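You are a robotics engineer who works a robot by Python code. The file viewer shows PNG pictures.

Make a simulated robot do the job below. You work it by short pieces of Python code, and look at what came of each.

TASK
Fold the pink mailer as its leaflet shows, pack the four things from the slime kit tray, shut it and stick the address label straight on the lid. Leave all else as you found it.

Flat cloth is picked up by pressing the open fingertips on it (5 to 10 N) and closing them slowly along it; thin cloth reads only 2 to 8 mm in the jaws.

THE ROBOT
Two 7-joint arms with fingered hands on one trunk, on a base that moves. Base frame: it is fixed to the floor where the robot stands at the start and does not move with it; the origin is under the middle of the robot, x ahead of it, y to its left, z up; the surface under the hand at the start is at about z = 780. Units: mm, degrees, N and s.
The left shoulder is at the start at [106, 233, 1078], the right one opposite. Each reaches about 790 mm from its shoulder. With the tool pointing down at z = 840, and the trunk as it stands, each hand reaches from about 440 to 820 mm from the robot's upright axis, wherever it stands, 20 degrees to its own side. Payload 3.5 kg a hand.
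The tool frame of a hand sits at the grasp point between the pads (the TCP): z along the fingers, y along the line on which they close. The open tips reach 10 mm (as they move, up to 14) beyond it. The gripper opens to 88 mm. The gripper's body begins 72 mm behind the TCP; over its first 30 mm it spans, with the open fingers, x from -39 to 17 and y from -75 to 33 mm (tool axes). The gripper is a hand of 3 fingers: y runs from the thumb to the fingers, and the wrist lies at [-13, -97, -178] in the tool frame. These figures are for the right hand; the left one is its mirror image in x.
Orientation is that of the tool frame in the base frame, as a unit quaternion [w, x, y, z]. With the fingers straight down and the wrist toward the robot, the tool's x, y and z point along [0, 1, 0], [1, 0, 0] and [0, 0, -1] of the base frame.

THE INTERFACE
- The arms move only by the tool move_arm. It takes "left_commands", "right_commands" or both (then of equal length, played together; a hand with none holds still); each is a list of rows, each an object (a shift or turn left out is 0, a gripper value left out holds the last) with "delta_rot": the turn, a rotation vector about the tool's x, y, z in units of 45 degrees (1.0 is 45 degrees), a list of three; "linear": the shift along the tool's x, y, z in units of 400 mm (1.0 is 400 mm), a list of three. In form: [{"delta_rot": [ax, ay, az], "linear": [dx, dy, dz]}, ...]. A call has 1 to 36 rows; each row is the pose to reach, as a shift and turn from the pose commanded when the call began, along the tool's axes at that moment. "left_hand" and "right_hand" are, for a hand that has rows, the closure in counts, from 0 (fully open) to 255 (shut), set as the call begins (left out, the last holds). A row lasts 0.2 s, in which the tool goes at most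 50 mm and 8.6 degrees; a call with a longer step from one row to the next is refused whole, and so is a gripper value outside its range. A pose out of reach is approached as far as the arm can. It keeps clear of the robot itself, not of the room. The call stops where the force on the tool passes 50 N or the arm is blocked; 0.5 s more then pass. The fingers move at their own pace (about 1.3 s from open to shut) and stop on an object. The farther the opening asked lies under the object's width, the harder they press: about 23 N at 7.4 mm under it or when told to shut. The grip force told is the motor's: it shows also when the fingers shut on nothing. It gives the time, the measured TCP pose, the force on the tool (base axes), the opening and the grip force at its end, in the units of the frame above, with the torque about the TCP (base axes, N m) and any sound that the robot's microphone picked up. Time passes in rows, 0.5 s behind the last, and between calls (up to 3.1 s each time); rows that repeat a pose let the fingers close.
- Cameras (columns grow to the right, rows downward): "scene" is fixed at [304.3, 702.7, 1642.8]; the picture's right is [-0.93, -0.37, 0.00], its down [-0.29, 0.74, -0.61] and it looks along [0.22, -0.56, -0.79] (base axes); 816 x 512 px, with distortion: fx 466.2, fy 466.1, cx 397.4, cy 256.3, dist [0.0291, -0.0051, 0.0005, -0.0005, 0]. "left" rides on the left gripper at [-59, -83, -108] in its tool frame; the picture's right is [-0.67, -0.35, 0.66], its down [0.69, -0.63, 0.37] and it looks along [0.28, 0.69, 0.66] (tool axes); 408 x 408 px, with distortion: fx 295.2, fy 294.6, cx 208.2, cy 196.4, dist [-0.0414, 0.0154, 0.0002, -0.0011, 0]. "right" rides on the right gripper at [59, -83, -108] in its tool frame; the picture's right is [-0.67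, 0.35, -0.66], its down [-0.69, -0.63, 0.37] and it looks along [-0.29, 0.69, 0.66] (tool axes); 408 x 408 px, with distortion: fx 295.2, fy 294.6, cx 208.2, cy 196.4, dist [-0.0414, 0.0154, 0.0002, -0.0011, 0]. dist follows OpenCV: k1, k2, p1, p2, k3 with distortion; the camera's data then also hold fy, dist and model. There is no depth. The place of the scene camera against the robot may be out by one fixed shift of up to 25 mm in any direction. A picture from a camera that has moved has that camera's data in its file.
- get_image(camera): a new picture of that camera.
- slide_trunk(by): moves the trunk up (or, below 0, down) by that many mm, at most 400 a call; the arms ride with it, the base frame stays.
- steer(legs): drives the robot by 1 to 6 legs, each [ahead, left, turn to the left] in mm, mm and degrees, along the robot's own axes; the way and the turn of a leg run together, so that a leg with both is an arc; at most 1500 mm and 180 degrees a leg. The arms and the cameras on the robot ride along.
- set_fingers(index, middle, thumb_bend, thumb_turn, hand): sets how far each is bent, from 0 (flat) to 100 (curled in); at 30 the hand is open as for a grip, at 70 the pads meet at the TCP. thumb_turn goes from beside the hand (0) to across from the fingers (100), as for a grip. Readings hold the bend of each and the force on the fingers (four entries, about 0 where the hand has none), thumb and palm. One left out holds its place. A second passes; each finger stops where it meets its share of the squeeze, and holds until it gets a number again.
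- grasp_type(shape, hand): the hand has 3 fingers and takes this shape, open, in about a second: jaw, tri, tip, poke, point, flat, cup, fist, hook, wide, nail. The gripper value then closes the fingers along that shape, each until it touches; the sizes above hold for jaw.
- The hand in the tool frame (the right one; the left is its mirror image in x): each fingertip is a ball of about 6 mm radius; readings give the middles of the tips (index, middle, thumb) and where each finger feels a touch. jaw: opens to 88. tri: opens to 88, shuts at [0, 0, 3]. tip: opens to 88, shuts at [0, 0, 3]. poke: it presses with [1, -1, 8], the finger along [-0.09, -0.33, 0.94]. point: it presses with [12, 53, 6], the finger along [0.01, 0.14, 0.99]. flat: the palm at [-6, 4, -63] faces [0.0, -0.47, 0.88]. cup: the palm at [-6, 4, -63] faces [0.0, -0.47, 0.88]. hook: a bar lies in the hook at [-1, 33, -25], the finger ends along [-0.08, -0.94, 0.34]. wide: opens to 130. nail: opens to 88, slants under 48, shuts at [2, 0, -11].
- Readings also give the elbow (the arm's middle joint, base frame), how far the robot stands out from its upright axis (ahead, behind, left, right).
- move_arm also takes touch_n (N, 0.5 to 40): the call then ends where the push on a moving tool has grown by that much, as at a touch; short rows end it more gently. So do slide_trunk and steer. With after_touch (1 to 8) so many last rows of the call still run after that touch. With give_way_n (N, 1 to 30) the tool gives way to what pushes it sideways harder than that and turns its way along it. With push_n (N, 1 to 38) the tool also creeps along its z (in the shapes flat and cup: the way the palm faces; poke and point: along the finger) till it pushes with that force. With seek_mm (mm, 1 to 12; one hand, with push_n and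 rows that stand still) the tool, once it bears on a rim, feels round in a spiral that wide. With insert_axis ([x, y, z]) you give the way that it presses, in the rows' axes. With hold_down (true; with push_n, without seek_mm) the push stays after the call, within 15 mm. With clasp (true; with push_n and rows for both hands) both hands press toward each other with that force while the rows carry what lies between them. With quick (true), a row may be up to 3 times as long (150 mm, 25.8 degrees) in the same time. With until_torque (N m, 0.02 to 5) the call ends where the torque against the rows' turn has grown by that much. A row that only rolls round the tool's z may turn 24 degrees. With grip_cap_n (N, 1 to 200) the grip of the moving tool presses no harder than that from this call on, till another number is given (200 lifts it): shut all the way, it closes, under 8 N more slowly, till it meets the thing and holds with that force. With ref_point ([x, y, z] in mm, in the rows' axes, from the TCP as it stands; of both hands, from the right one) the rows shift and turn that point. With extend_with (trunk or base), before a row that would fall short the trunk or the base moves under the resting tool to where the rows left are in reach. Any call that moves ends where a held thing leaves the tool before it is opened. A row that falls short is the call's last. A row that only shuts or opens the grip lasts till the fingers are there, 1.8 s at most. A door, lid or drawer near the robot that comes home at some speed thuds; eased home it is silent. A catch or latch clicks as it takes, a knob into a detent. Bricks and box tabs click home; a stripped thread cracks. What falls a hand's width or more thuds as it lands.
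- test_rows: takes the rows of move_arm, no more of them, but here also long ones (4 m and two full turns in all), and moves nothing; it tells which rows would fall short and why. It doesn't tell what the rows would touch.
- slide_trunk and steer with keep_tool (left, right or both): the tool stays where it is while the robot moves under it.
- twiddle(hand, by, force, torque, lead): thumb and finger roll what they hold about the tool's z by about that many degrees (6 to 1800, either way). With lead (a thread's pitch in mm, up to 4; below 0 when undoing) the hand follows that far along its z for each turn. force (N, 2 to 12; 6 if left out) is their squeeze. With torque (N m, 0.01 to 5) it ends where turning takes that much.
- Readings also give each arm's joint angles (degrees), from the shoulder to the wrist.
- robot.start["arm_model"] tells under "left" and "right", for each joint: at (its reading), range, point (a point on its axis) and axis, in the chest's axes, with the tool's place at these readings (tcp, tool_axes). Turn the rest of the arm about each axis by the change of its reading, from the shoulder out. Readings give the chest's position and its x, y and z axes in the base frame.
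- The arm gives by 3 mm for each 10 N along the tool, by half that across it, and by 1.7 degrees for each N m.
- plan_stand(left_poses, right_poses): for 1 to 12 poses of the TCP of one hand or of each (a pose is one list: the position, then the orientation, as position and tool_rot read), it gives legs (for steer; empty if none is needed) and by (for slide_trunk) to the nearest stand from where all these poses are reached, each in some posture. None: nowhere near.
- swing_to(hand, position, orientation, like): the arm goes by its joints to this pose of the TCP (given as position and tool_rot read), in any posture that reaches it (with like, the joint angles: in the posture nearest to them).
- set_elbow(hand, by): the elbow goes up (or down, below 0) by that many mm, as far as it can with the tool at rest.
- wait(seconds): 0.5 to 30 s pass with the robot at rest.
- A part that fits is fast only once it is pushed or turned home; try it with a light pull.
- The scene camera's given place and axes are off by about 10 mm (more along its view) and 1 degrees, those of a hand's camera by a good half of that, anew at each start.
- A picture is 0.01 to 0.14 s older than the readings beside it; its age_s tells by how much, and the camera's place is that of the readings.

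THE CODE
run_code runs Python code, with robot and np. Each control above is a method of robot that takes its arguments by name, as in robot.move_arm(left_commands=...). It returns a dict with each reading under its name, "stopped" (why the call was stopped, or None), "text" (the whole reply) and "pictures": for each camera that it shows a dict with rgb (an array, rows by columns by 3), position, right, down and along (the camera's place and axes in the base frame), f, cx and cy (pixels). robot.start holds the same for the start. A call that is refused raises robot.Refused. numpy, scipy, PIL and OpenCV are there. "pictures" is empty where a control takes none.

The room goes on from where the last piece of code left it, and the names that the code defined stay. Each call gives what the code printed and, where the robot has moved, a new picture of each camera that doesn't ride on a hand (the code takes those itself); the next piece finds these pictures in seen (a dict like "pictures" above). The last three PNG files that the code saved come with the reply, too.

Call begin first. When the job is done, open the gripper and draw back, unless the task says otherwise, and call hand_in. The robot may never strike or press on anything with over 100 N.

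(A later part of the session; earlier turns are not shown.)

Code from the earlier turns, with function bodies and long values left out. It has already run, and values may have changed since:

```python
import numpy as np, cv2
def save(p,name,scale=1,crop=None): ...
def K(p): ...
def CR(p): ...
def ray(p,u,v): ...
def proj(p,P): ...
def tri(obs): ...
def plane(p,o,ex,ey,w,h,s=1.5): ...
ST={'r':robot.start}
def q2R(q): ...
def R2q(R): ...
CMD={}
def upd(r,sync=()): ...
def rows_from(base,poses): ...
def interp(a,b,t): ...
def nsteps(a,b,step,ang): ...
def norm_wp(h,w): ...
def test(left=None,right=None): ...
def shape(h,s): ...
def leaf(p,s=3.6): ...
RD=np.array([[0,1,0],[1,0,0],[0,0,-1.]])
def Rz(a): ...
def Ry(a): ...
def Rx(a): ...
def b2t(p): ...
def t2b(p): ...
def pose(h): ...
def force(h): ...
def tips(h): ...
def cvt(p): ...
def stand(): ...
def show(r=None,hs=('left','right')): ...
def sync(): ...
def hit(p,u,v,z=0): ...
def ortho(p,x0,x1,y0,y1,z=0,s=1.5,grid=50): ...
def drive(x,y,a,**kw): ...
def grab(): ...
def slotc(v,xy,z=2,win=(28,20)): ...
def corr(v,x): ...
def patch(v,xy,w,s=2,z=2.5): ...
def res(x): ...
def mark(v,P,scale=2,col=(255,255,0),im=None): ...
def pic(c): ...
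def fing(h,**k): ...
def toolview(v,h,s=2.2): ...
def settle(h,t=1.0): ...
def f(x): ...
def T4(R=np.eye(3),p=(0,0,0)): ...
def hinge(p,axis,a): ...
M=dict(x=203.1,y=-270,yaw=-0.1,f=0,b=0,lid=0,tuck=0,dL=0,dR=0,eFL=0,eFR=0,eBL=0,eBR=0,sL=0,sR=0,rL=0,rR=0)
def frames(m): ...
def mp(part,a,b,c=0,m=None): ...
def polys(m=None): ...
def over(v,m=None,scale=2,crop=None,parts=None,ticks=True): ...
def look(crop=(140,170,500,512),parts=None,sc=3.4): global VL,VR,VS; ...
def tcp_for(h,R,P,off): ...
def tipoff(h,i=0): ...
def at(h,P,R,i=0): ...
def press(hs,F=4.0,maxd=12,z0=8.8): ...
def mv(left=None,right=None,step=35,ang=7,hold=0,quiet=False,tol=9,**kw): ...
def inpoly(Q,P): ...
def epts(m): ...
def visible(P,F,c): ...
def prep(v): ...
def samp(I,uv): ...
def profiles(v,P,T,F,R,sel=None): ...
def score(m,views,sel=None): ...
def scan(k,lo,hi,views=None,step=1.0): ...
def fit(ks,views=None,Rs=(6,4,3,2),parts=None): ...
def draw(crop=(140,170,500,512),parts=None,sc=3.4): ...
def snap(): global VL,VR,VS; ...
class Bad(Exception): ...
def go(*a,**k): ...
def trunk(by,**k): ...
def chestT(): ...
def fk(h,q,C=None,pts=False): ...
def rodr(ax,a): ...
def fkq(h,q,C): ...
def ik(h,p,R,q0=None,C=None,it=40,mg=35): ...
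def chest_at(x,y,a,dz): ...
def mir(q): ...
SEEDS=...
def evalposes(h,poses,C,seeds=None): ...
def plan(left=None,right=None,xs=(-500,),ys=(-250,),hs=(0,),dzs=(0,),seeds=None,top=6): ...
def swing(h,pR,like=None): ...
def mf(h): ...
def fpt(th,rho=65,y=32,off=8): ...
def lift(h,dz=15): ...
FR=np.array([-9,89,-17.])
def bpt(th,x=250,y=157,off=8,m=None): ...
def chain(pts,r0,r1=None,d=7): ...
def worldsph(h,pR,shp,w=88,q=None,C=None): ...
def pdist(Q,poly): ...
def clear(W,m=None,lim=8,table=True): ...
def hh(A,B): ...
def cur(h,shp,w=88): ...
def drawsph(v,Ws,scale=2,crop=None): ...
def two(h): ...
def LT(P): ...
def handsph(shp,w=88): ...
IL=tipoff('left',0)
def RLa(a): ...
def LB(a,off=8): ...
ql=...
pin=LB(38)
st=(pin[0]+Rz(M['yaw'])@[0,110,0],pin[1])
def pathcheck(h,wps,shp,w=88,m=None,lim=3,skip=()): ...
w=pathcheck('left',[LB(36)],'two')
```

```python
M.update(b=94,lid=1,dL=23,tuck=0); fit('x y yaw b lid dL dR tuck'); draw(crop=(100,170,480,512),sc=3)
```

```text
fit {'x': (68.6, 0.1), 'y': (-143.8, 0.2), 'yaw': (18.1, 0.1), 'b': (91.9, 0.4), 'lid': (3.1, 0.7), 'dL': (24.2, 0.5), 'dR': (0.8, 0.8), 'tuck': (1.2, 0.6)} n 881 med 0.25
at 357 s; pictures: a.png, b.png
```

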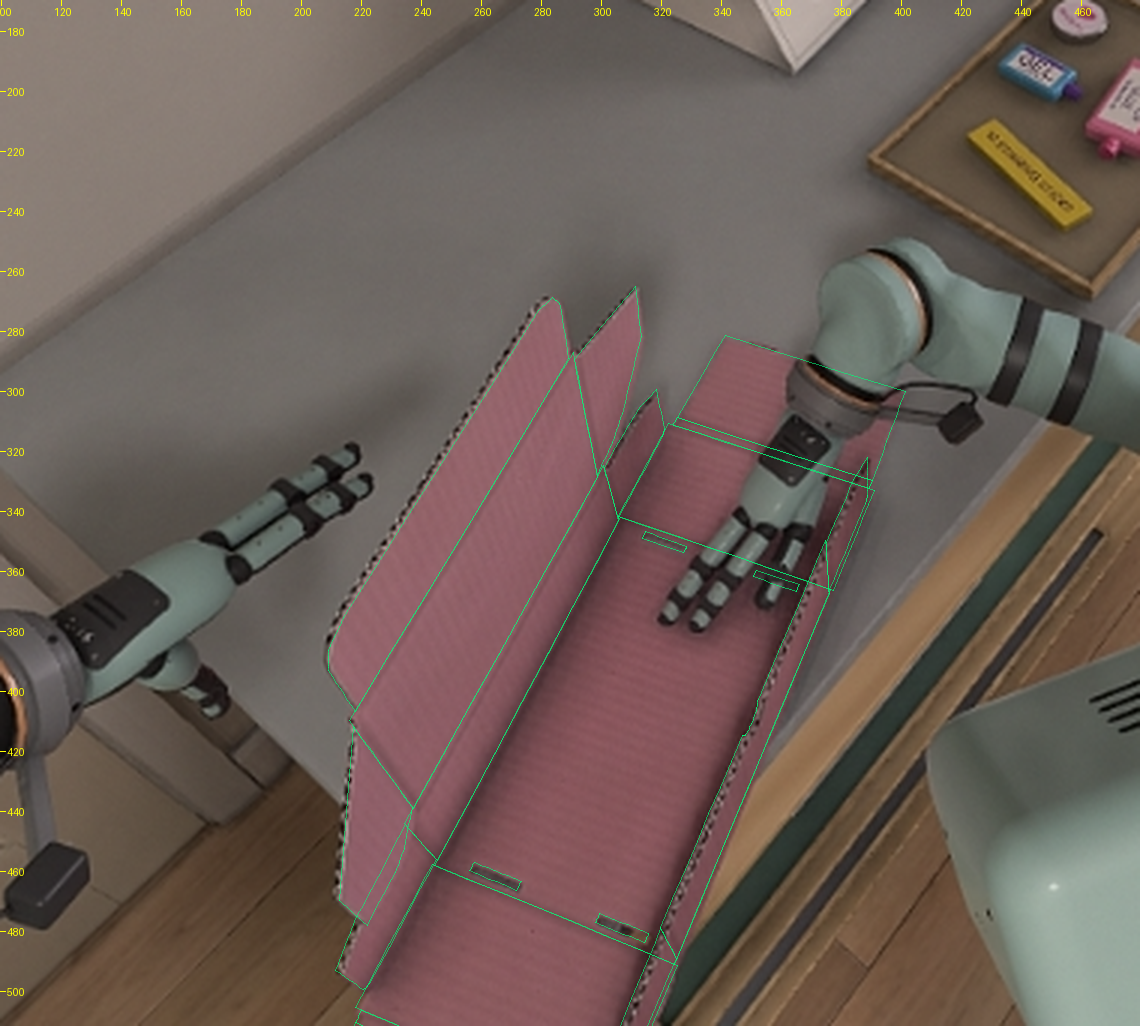

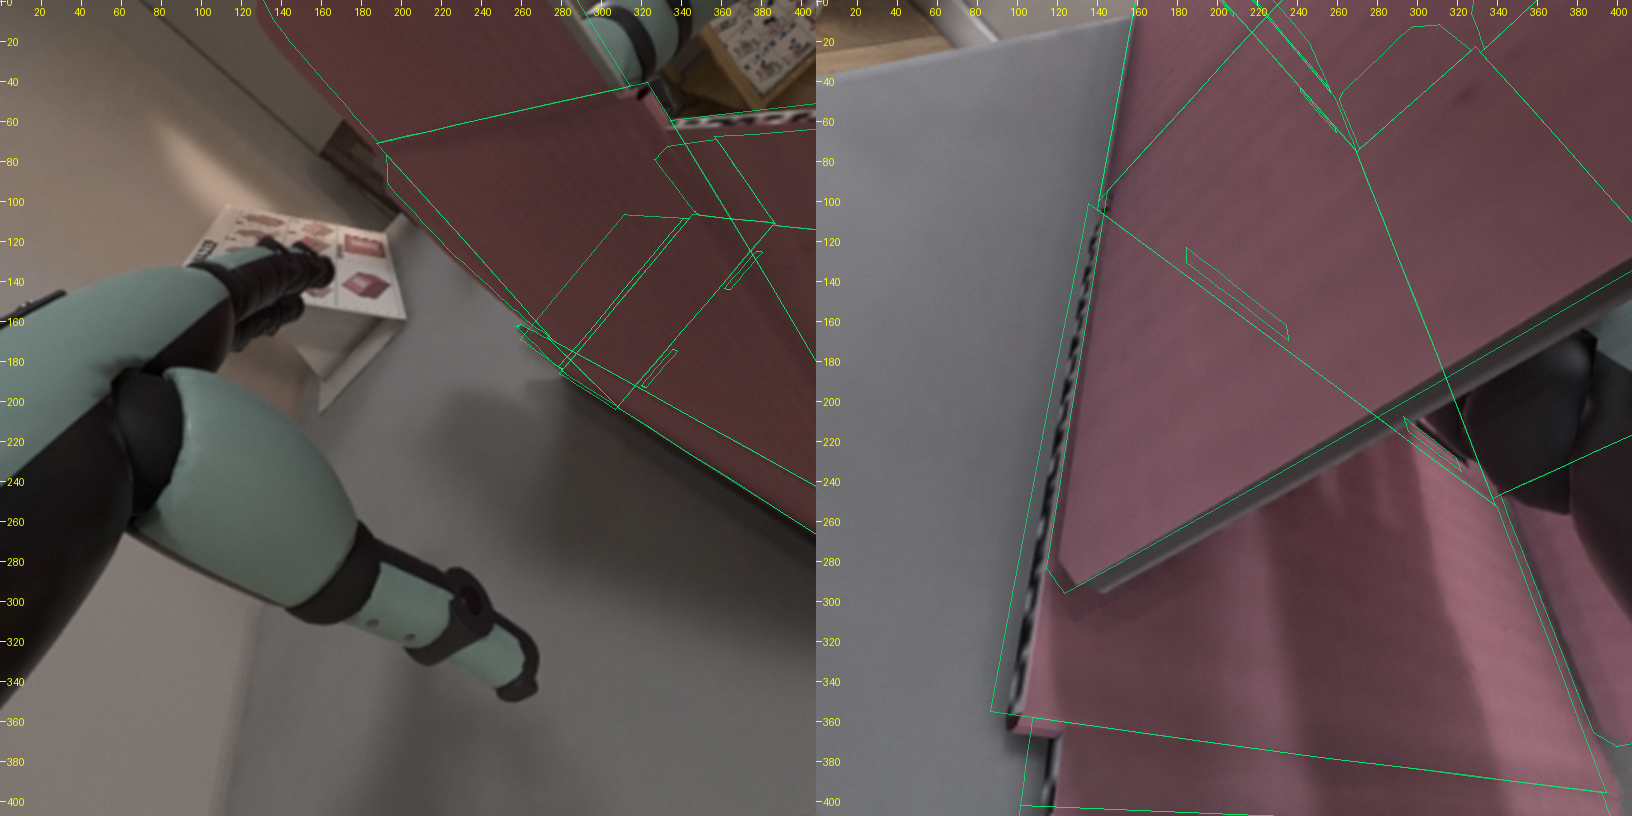

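```python
ML=tipoff('left',1)
RD_=Rz(-80+M['yaw'])@Ry(-10)@RD
def DB(s,m0=dict(M),x=228,y=160):
    m={**m0,'b':m0['b']-24*s,'lid':m0['lid']-7*s,'dL':m0['dL']-52*s}
    return (tcp_for('left',RD_,mp('dL',x,y,9,m),ML),RD_),m
p0=DB(-0.25)[0]; out=Rz(M['yaw'])@[0,1,0]
w1=(CMD['left'][0]+out*210,None); w2=(p0[0]+out*55,RD_)
wps=[w1,w2,p0]
pathcheck('left',wps,'two')
for s_ in (0,.5,1): pR,m=DB(s_); print(s_,ik('left',*pR)[1:],clear(worldsph('left',pR,'two'),m))
```

```text
path left margin -40 {}
0 (np.float64(0.30025871827287554), np.float64(0.0)) [('mid', 'dL', -5)]
0.5 (np.float64(0.4144858657628341), np.float64(12.394000691349959)) [('mid', 'dL', 1)]
1 (np.float64(0.054933038943509184), np.float64(24.42341928073577)) [('mid', 'dL', 1)]
at 357 s; pictures: none, as the robot has not moved
```

```python
RRh=Rz(80+M['yaw'])@Ry(-8)@RD; H=(tcp_for('right',RRh,mp('base',5,-20,7),FR),RRh)
Rv=Rz(-70+M['yaw'])@RD
LP=[w2,p0,DB(1)[0],(mp('base',-95,175,45),Rv),(mp('base',-35,85,45),Rv),(mp('base',40,160,40),Rv)]
o=plan(LP,[H],xs=(-480,-540,-600),ys=(-220,-140,-60),hs=(-10,5),dzs=(-50,),seeds=SEEDS[:3],top=6)
```

```text
21 (-540, -60, 5, -50) {'left': (21, [64, 64, -27, 113, 115, -79, 11], [81, 42, -48, 91, 94, -80, 26]), 'right': (46, [85, 64, -75, 66, -64, 80, 69], [85, 64, -75, 66, -64, 80, 69])}
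19 (-540, -220, 5, -50) {'left': (19, [47, 73, -7, 98, 136, -91, -12], [68, 56, -32, 90, 108, -85, 6]), 'right': (47, [93, 48, -80, 67, -63, 66, 89], [93, 48, -80, 67, -63, 66, 89])}
17 (-540, -140, 5, -50) {'left': (17, [57, 74, -22, 108, 127, -77, -5], [77, 52, -45, 93, 102, -78, 16]), 'right': (49, [97, 58, -94, 69, -48, 66, 75], [97, 58, -94, 69, -48, 66, 75])}
11 (-600, -60, 5, -50) {'left': (22, [77, 64, -41, 99, 119, -71, -1], [91, 38, -58, 71, 102, -70, 11]), 'right': (11, [93, 47, -87, 31, -60, 97, 50], [93, 47, -87, 31, -60, 97, 50])}
9 (-600, -140, 5, -50) {'left': (9, [71, 70, -36, 93, 130, -76, -13], [86, 47, -53, 74, 107, -74, 3]), 'right': (17, [97, 42, -93, 37, -52, 86, 61], [97, 42, -93, 37, -52, 86, 61])}
8 (-480, -60, 5, -50) {'left': (8, [57, 70, -21, 127, 114, -76, 17], [77, 47, -47, 107, 92, -83, 37]), 'right': (58, [60, 66, -40, 86, -88, 86, 84], [60, 66, -40, 86, -88, 86, 84])}
at 357 s; pictures: none, as the robot has not moved
```

```python
go(left=(CMD['left'][0]+out*200+[-60,0,0],None))
p_,R_=pose('right'); go(right=(p_+[0,0,22],RRh),step=8,ang=3)
r=drive(-540,-120,5,keep_tool='right'); show()
snap(); fit('x y yaw b lid dL f'); draw(crop=(100,170,480,512),sc=3)
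```

```text
stand [-485.4  -94.6  -22.6] None
t 363.9 stopped: None ['cut short: leg 1']
  left [ 13.8 138.7 191.5] F [0.5 0.1 0.2] w 111.0 ff [0.1, 0.0, 0.1, 0.0, 0.1, 0.0] j [-6, 72, 61, 111, 164, -109, -5]
  right [  92.4 -283.4   -2.4] F [ 0.2 -0.4  0.2] w 0.0 ff [0.0, 0.0, 0.1, 0.0, 0.0, 0.0] j [95, 15, -49, 32, -106, 107, 56]
fit {'x': (67.4, 0.2), 'y': (-145.0, 0.2), 'yaw': (17.8, 0.0), 'b': (91.1, 0.3), 'lid': (3.4, 0.4), 'dL': (22.6, 0.5), 'f': (90.0, 0.2)} n 1602 med 0.39
at 364 s; pictures: scene, a.png, b.png
```

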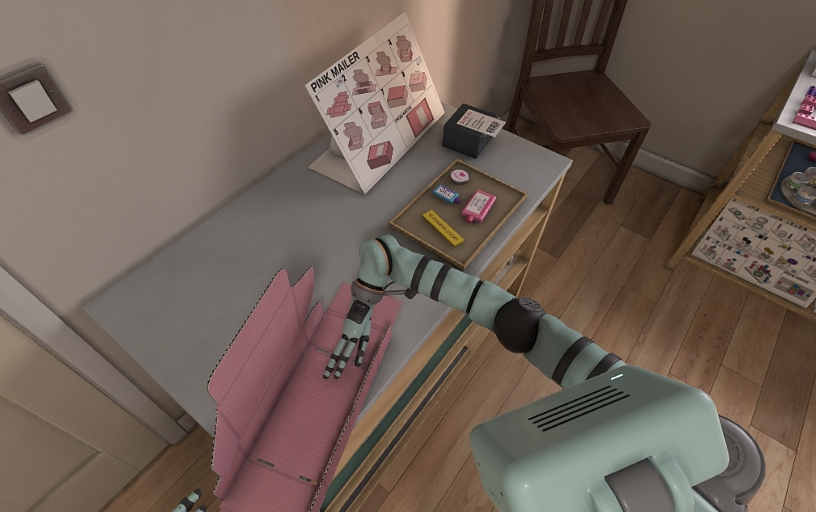

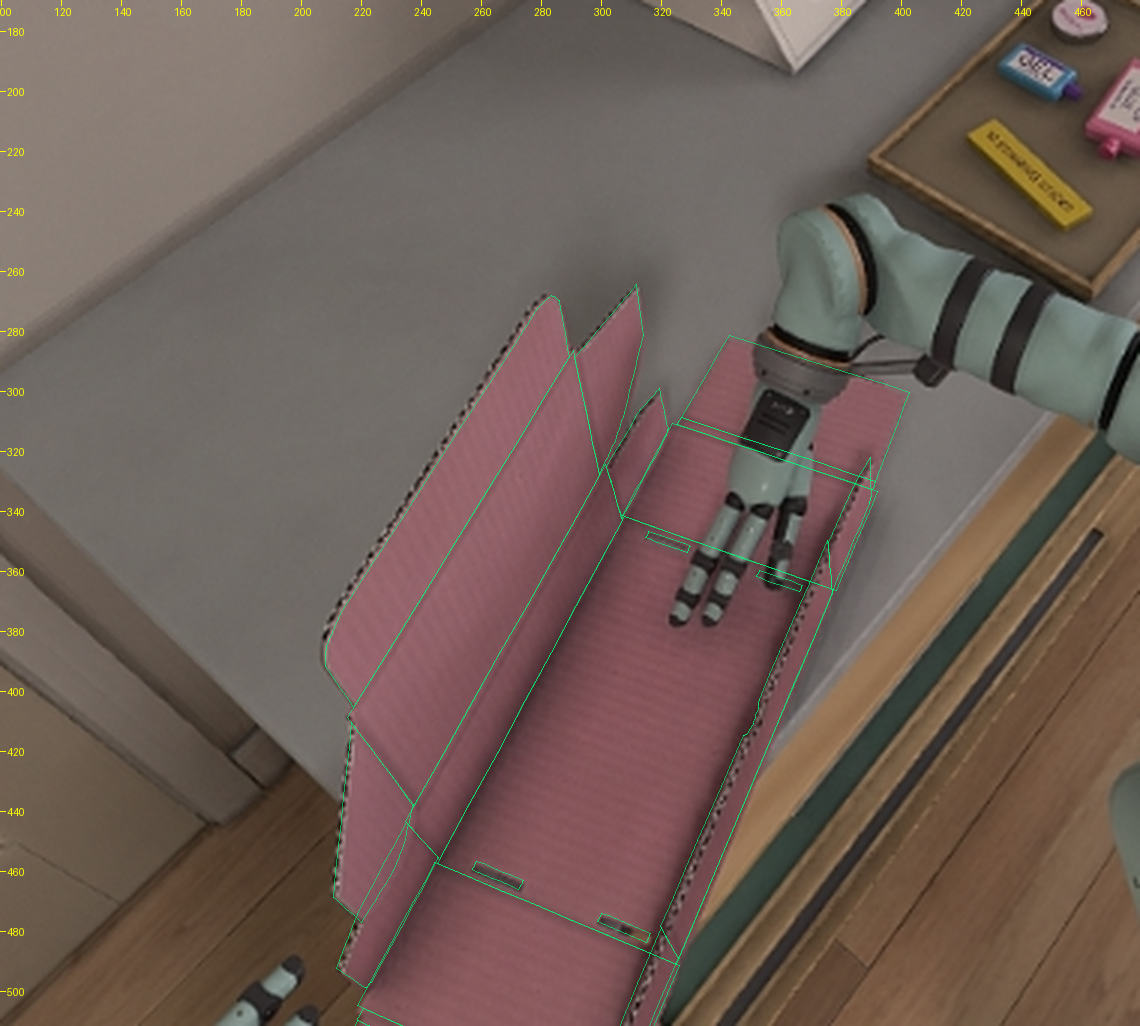

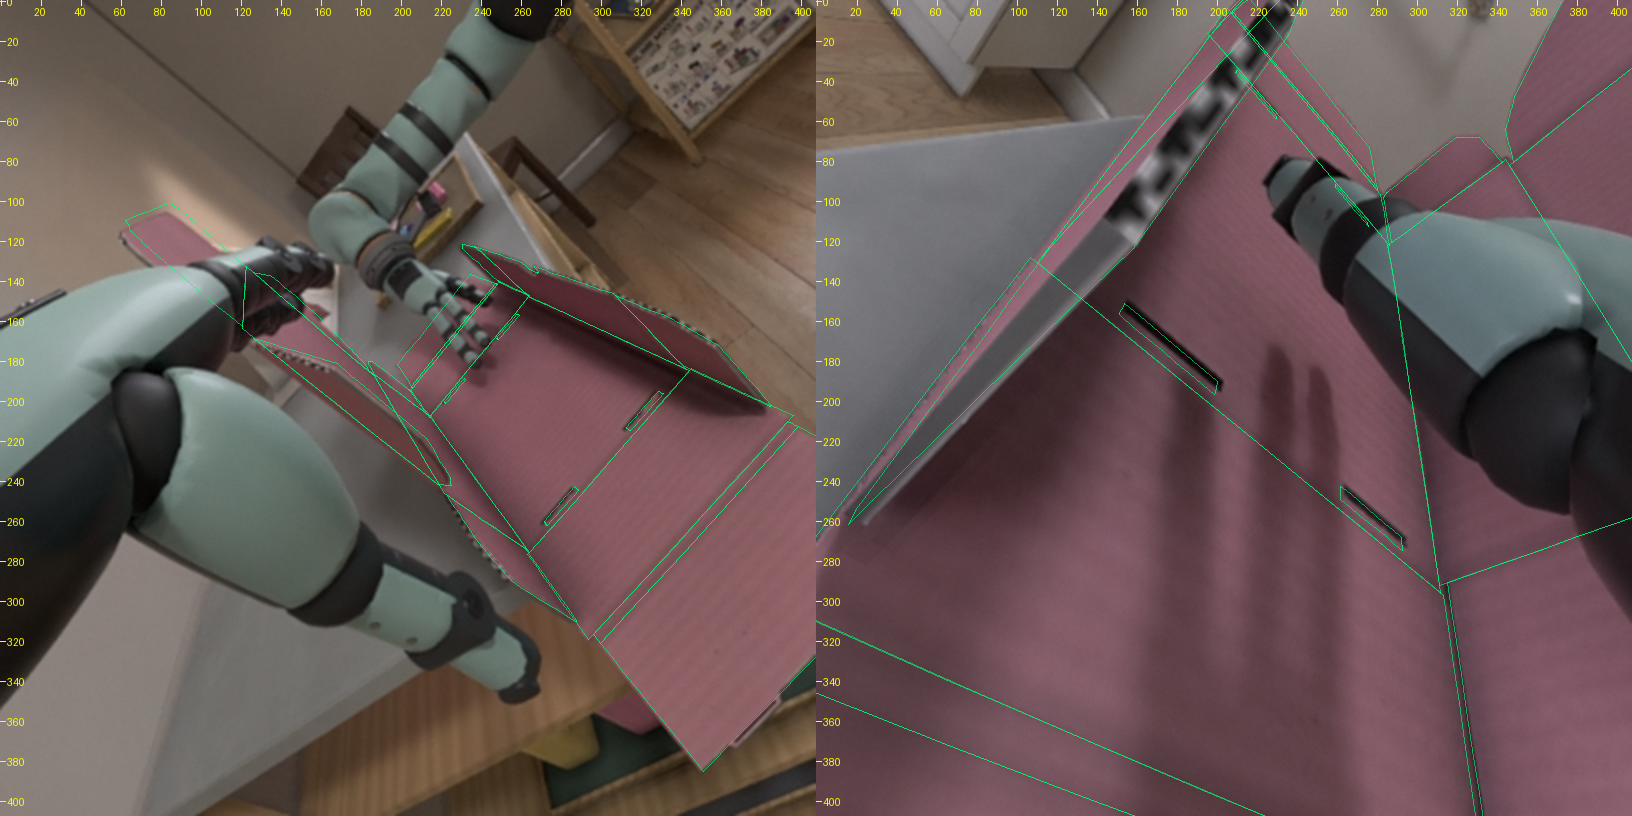

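```python
r=robot.steer(legs=[[0,0,27.5]],keep_tool='right'); upd(r); sync(); print(stand())
drive(-540,-120,5,keep_tool='right'); show()
print(b2t(ST['r']['left_elbow']))
q,e,mg=ik('left',*w2,q0=[57,74,-22,108,127,-77,-5]); print(q,e,mg,w2[0])
test(left=[w2,p0,DB(1)[0]])
```

```text
[-483.6  -98.3    4.5]
stand [-543.1 -119.3    4.6] None
t 370.5 stopped: None []
  left [-204.   318.8  191. ] F [0.3 0.5 0.5] w 112.3 ff [0.0, 0.1, 0.1, 0.0, 0.0, 0.0] j [-6, 72, 61, 111, 164, -109, -6]
  right [  91.8 -286.8   -1.7] F [ 0.  -0.5  0.5] w 0.0 ff [0.0, 0.1, 0.0, 0.1, 0.0, 0.1] j [69, 53, -33, 67, -101, 100, 75]
[-503.   420.5  156.8]
[ 59.   74.  -22.7 111.5 124.1 -75.4  -0.7] 0.0046205455609935955 32.4792212833605 [-28.5 120.8 109.8]
every row is in reach
left fingertips at the last pose, as now bent (base frame): [[659.0, 653.0, 916.0], [680.0, 647.0, 913.0], [645.0, 771.0, 872.0]]
at 370 s; pictures: scene
```

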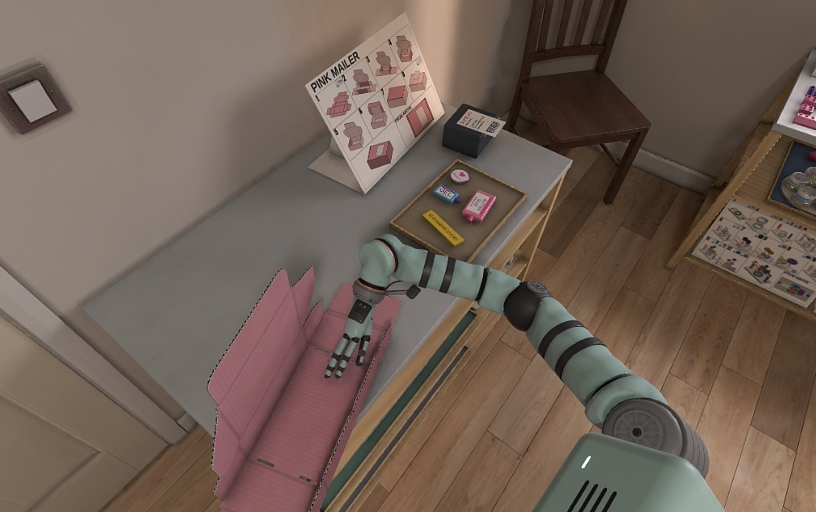

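```python
def RM(yaw,pitch=0,roll=0): return Rz(yaw+M['yaw'])@Ry(pitch)@Rx(roll)@RD
wp=[(mp('base',-15,-150,130),RM(72))]
pathcheck('right',wp,'flat'); go(right=wp)
shape('right','jaw'); settle('right',2.5)
swing('left',(w2[0]+[-60,80,60],w2[1]),like=[59,74,-22,111,124,-75,0])
RH=RM(72,-1.5)
wp=[(mp('base',0,-5,110),RH),(mp('base',0,-5,14),RH)]
w=pathcheck('right',wp,'jaw',lim=8)
```

```text
path right margin 54 {}
right jaw [30.0, 30.0, 34.0, 97.0] [[5.3, 49.3, 1.9], [-8.7, 49.4, 3.0], [0.3, -50.2, 1.3]] 82.7
t 377.7 stopped: None []
  left [-88.5 201.8 169.6] F [0.2 0.5 0.1] w 111.8 ff [0.1, 0.0, 0.0, 0.0, 0.0, 0.0] j [34, 96, 5, 113, 150, -77, -14]
path right margin 48 {('idx', 'base'): 6, ('mid', 'base'): 5, ('mid', 'table'): 8, ('thumb', 'base'): 3, ('thumb', 'table'): 6}
at 378 s; pictures: scene
```

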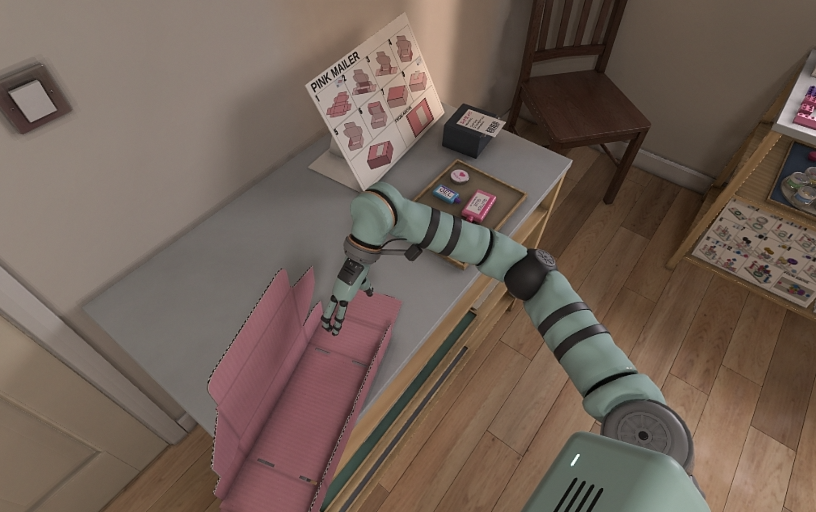

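```python
go(right=wp,step=25,hold=1); press(['right'],F=16,maxd=18); print(ST['r']['right_finger forces'])
M1=dict(M); RD_=RM(-80,-10)
def DB(s,x=228,y=160):
    m={**M1,'b':M1['b']-24*s,'lid':M1['lid']-7*s,'dL':M1['dL']-52*s}
    return (tcp_for('left',RD_,mp('dL',x,y,9,m),ML),RD_),m
p0=DB(-0.25)[0]; wps=[(p0[0]+out*55,RD_),p0]
if not pathcheck('left',wps,'two'):
    go(left=wps); go(left=[DB(s_)[0] for s_ in np.linspace(-.25,.8,16)[1:]],hold=3); print(mf('left'),ST['r']['left_finger forces'])
    snap(); M.update({k:DB(.8)[1][k] for k in ('b','lid','dL')}); scan('b',62,90); scan('lid',-12,5); scan('dL',-50,10); fit('x y yaw b lid dL'); save(over(VS,scale=3,crop=(100,170,480,512)),'c.png')
    go(left=[DB(s_)[0] for s_ in np.linspace(.8,-.2,10)[1:]],hold=3)
    snap(); M.update(b=90,lid=3,dL=5); fit('x y yaw b lid'); scan('dL',-20,25); fit('x y yaw b lid dL'); draw(crop=(100,170,480,512),sc=3)
```

```text
press right [  68.9 -149.8    3.1] [ 64.9 -99.5  10.8] [ 2.  -2.2 14.6]
[0.1, 8.1, 0.1, 0.1, 6.4, 0.0]
path left margin 20 {}
[-0.1 -0.3  0.2] [0.0, 0.3, 0.0, 0.0, 0.0, 0.1]
scan b [(62.0, 43.8), (89.0, -3.6)]
scan lid [(-4.0, 55.9)]
scan dL [(10.0, 4.6), (-19.0, -2.9), (-28.0, -3.3)]
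fit {'x': (67.8, 0.1), 'y': (-146.0, 0.2), 'yaw': (17.9, 0.1), 'b': (60.3, 0.3), 'lid': (-1.8, 0.5), 'dL': (16.7, 0.5)} n 1052 med 0.38
fit {'x': (70.0, 0.1), 'y': (-146.4, 0.2), 'yaw': (18.0, 0.1), 'b': (87.2, 0.6), 'lid': (6.3, 1.0)} n 965 med 0.41
scan dL [(-20.0, -6.8), (24.0, -6.9), (2.0, -9.9)]
fit {'x': (70.2, 0.1), 'y': (-146.3, 0.2), 'yaw': (18.1, 0.1), 'b': (80.5, 0.8), 'lid': (16.7, 1.2), 'dL': (-20.2, 1.1)} n 992 med 0.4
at 399 s; pictures: scene, c.png, a.png, b.png
```

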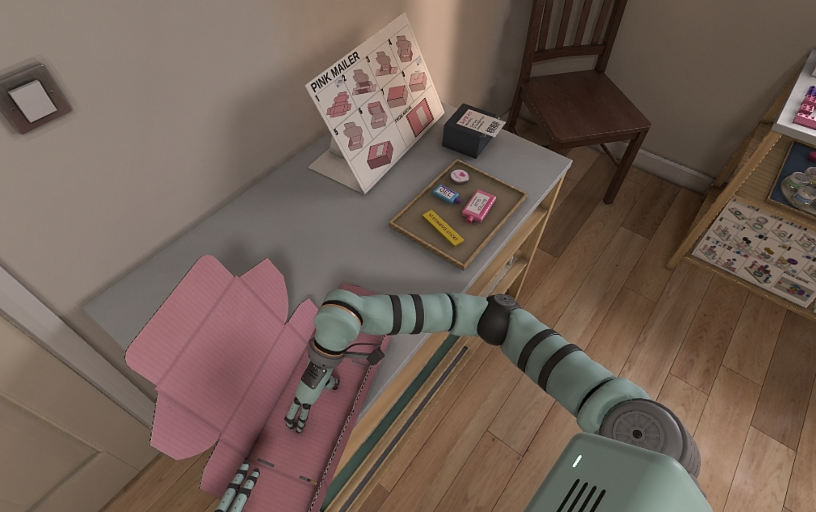

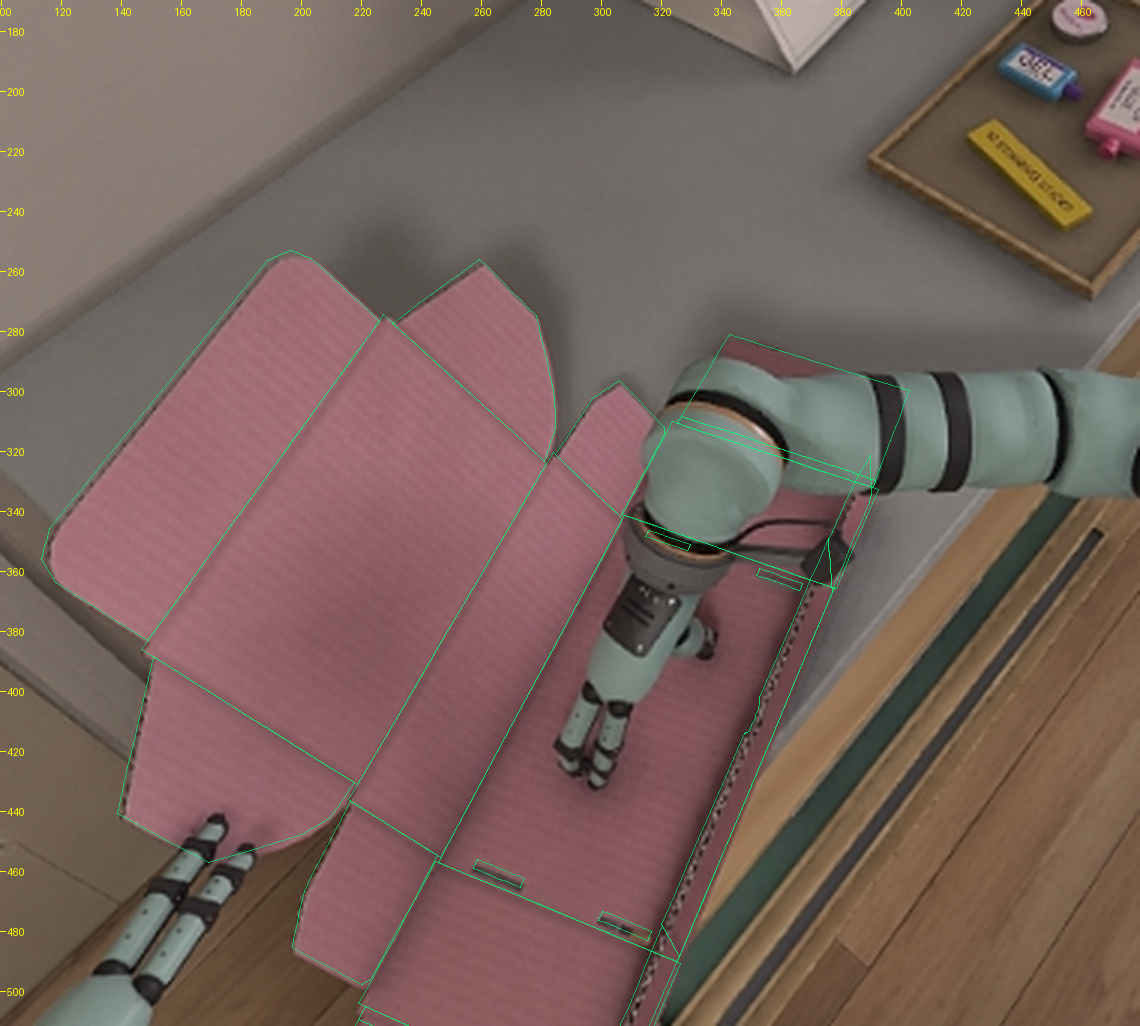

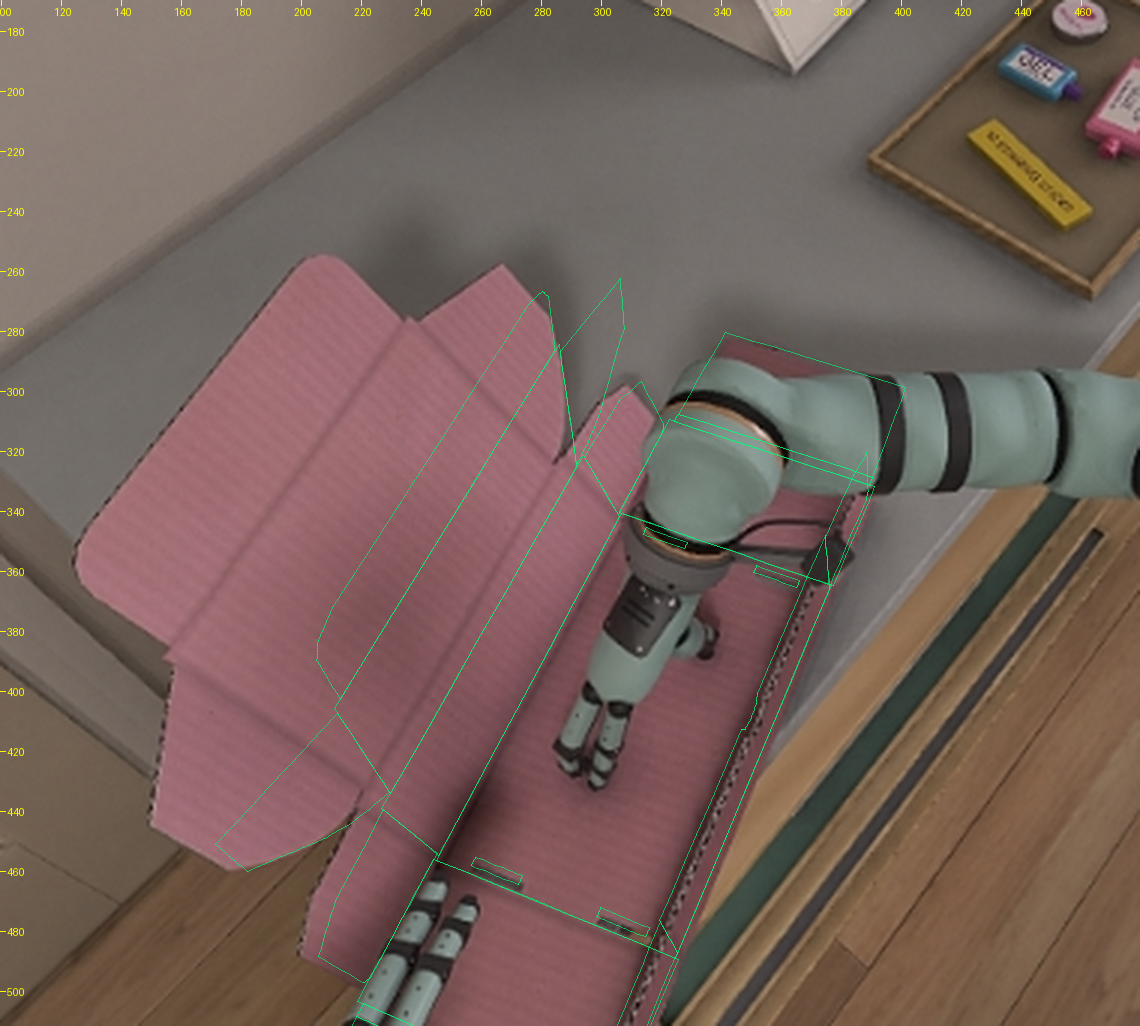

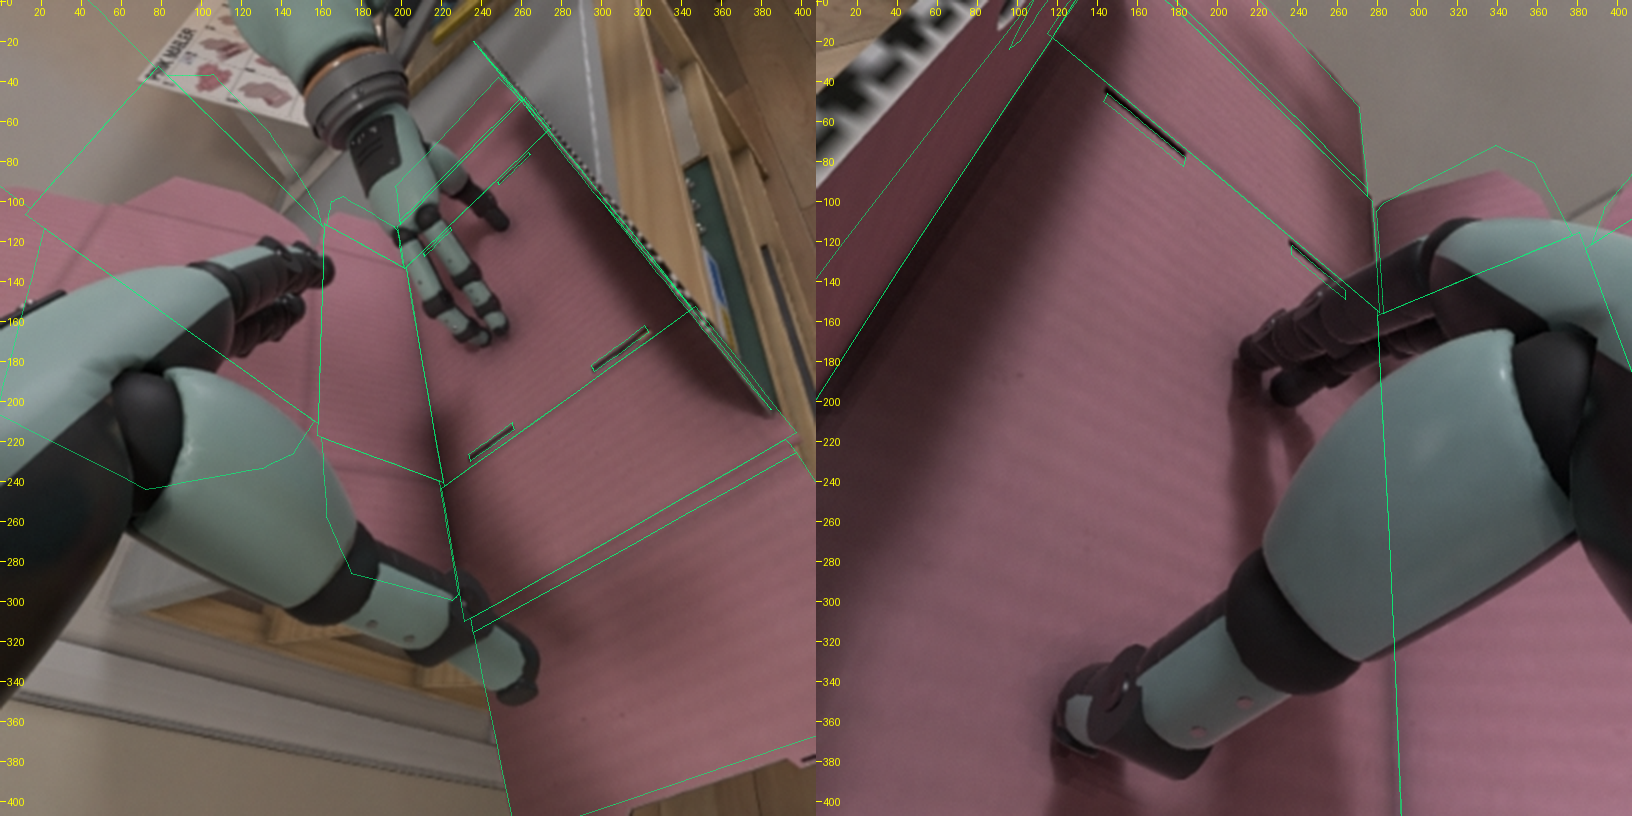

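```python
M.update(x=68,y=-146,yaw=17.9,b=64,lid=0,dL=21); fit('x y yaw b lid dL dR tuck f'); draw(crop=(100,170,480,512),sc=3)
def pinchpose(part,a,b,m=None,c=0):
    F=frames(m or M)[part]; R_=np.c_[F[:3,1],-F[:3,2],-F[:3,0]]   # tool x along flap, y to the outside, z down the lid
    return (F@np.array([a,b,c,1.]))[:3],R_
pp=pinchpose('dL',266,148); print(pp, np.linalg.det(pp[1]))
for d_ in (M['dL'],-15):
    m={**M,'dL':d_}; pp=pinchpose('dL',266,148,m); q,e,mg=ik('left',*pp,q0=[70,60,-40,90,110,-90,60]); W=worldsph('left',pp,'jaw',30,q); print(q,e,mg,clear(W,m),hh(W,cur('right','jaw')))
```

```text
fit {'x': (69.5, 0.1), 'y': (-145.0, 0.2), 'yaw': (17.9, 0.1), 'b': (68.6, 0.4), 'lid': (-5.3, 0.6), 'dL': (20.3, 1.1), 'dR': (-2.2, 0.7), 'tuck': (3.6, 0.9), 'f': (88.8, 0.1)} n 1259 med 0.44
(array([160.8,  37.4, 179.6]), array([[-0.6,  0.7, -0.4],
       [ 0.8,  0.6, -0.1],
       [ 0.2, -0.4, -0.9]])) 0.9999999999999998
[ 119.9   20.1  -47.    20.1   98.1 -132.9   99. ] 26.295392400511865 18.057713644176346 [] (np.float64(178.0), 'thumb', 'palm')
[ 121.    19.8  -44.7    5.4   99.8 -109.5   47.6] 21.189857076802333 3.439728835223235 [] (np.float64(194.0), 'thumb', 'palm')
at 399 s; pictures: a.png, b.png
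```

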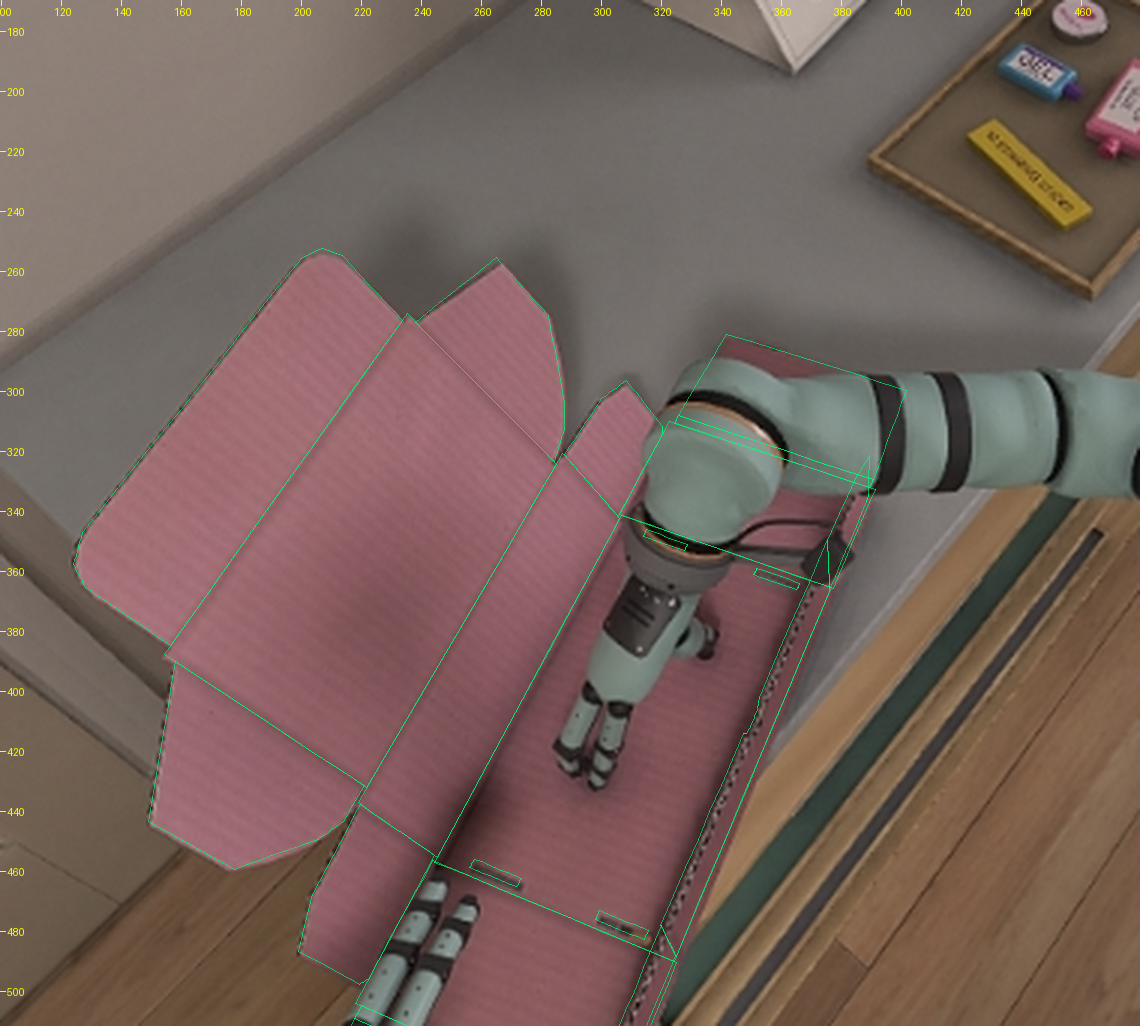

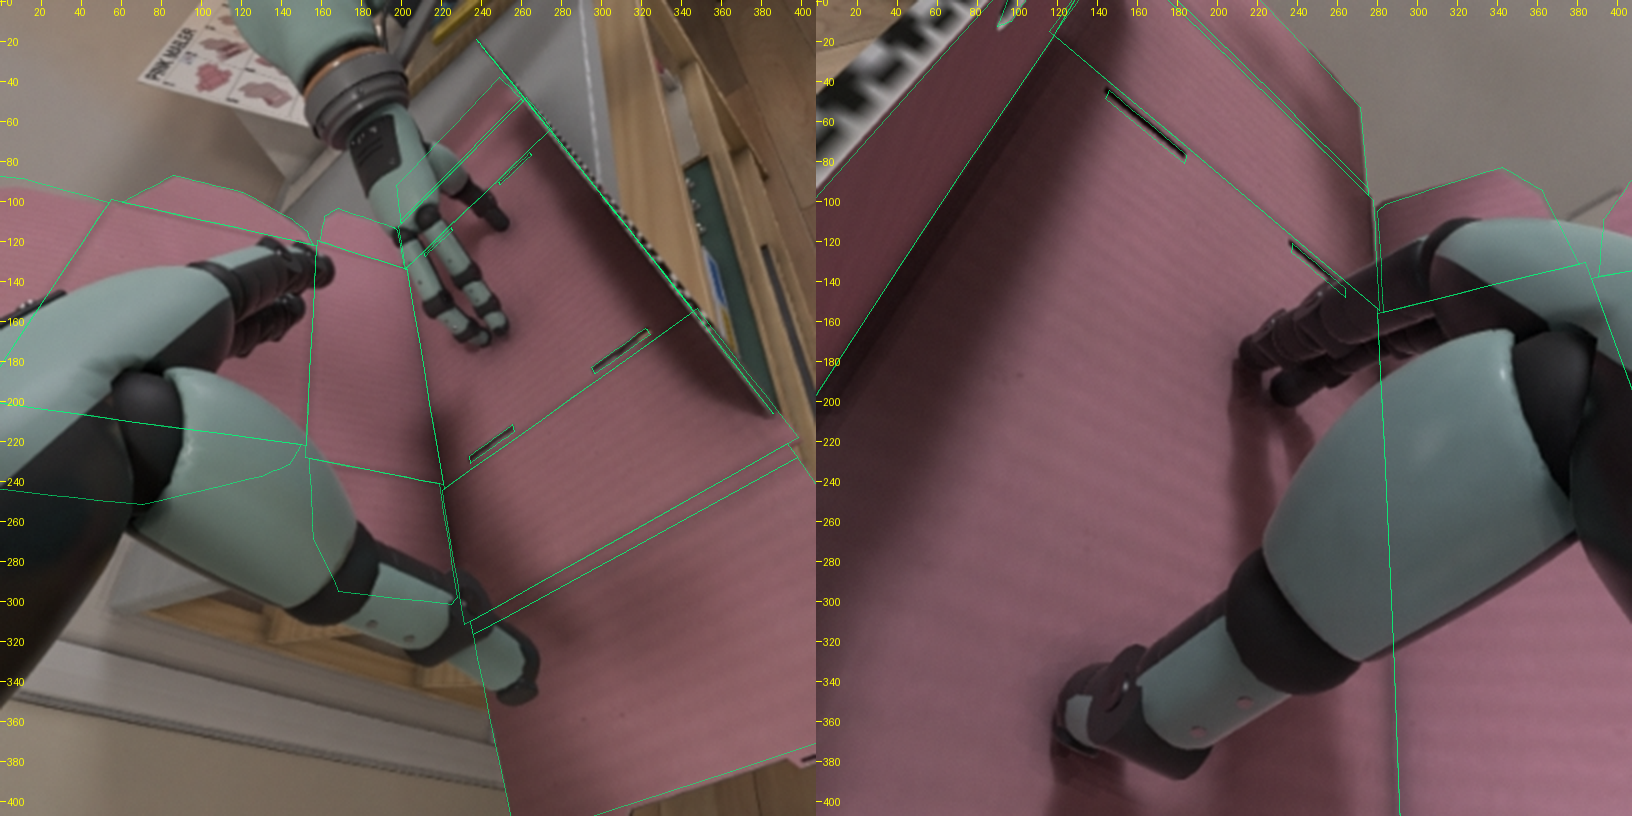

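```python
go(left=(CMD['left'][0]+[-20,70,120],None))
p_,R_=pose('right'); go(right=(np.r_[CMD['right'][0][:2],p_[2]+5],None),step=6)
drive(-470,-100,0,keep_tool='right'); shape('left','jaw'); settle('left',1.5)
press(['right'],F=15,maxd=18)
snap(); fit('x y yaw b lid dL')
pp=pinchpose('dL',266,148); pre=(pp[0]-pp[1][:,2]*50,pp[1])
w=pathcheck('left',[(pre[0]+[-20,40,30],pre[1]),pre,pp],'jaw',40)
```

```text
stand [-470.4 -102.2    0. ] None
left jaw [31.0, 30.0, 36.0, 97.0] [[-5.1, 50.5, 1.5], [9.2, 49.3, 3.1], [-0.4, -49.6, 1.3]] 79.0
press right [  68.4 -149.4    5.9] [  64.5 -100.4   11.2] [ 1.5 -2.7 13. ]
fit {'x': (68.3, 0.1), 'y': (-144.9, 0.2), 'yaw': (17.8, 0.1), 'b': (66.9, 0.3), 'lid': (-3.2, 0.5), 'dL': (18.3, 0.5)} n 1269 med 0.33
path left margin 14 {}
at 415 s; pictures: scene
```

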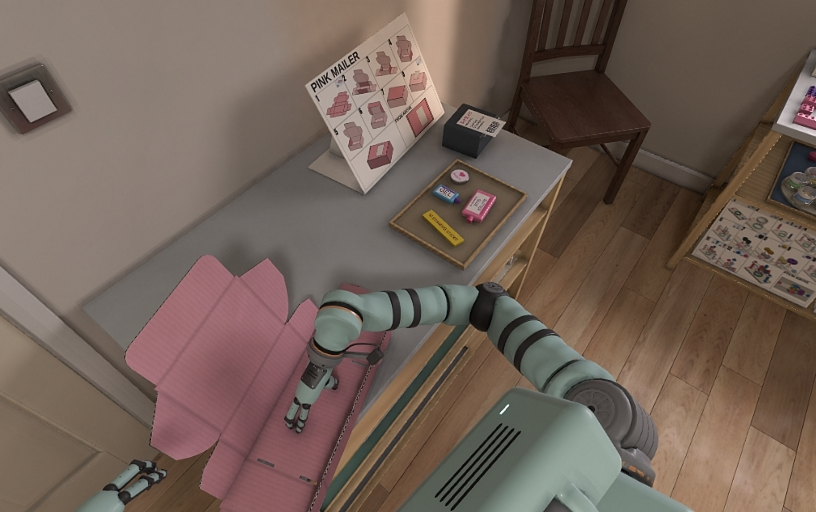

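```python
go(left=[(pre[0]+[-20,40,30],pre[1]),pre],left_hand=120); go(left=pp,step=12,hold=1); print(ST['r']['left_fingertips'],ST['r']['left_finger forces'])
r=mv(left=pp,left_hand=255,grip_cap_n=12,hold=8); print(r['left_fingertips'],r['left_gripper_force'])
snap(); fit('x y yaw b lid dL'); draw(crop=(100,170,480,512),sc=3)
```

```text
[[-5.5, 29.7, 3.6], [8.7, 30.1, 2.7], [0.3, -30.8, 1.7]] [0.1, 0.1, 0.1, 0.1, 0.1, 0.0]
t 426.9 stopped: None ["left joints allow a turn about the tool's z of: [120.0, -20.0]"]
  left [163.4  39.5 179.6] F [ 0.2 -1.2 -1. ] w 0.0 ff [9.3, 3.4, 0.0, 0.1, 12.0, 0.0] j [126, 47, -88, 65, 142, -125, 120]
[[-2.5, 1.1, 3.0], [8.0, 2.3, 3.0], [0.2, -10.9, 2.2]] 11.7
fit {'x': (68.5, 0.1), 'y': (-146.2, 0.2), 'yaw': (17.8, 0.1), 'b': (69.9, 0.3), 'lid': (-5.6, 0.5), 'dL': (16.9, 0.6)} n 868 med 0.35
at 428 s; pictures: scene, a.png, b.png
```

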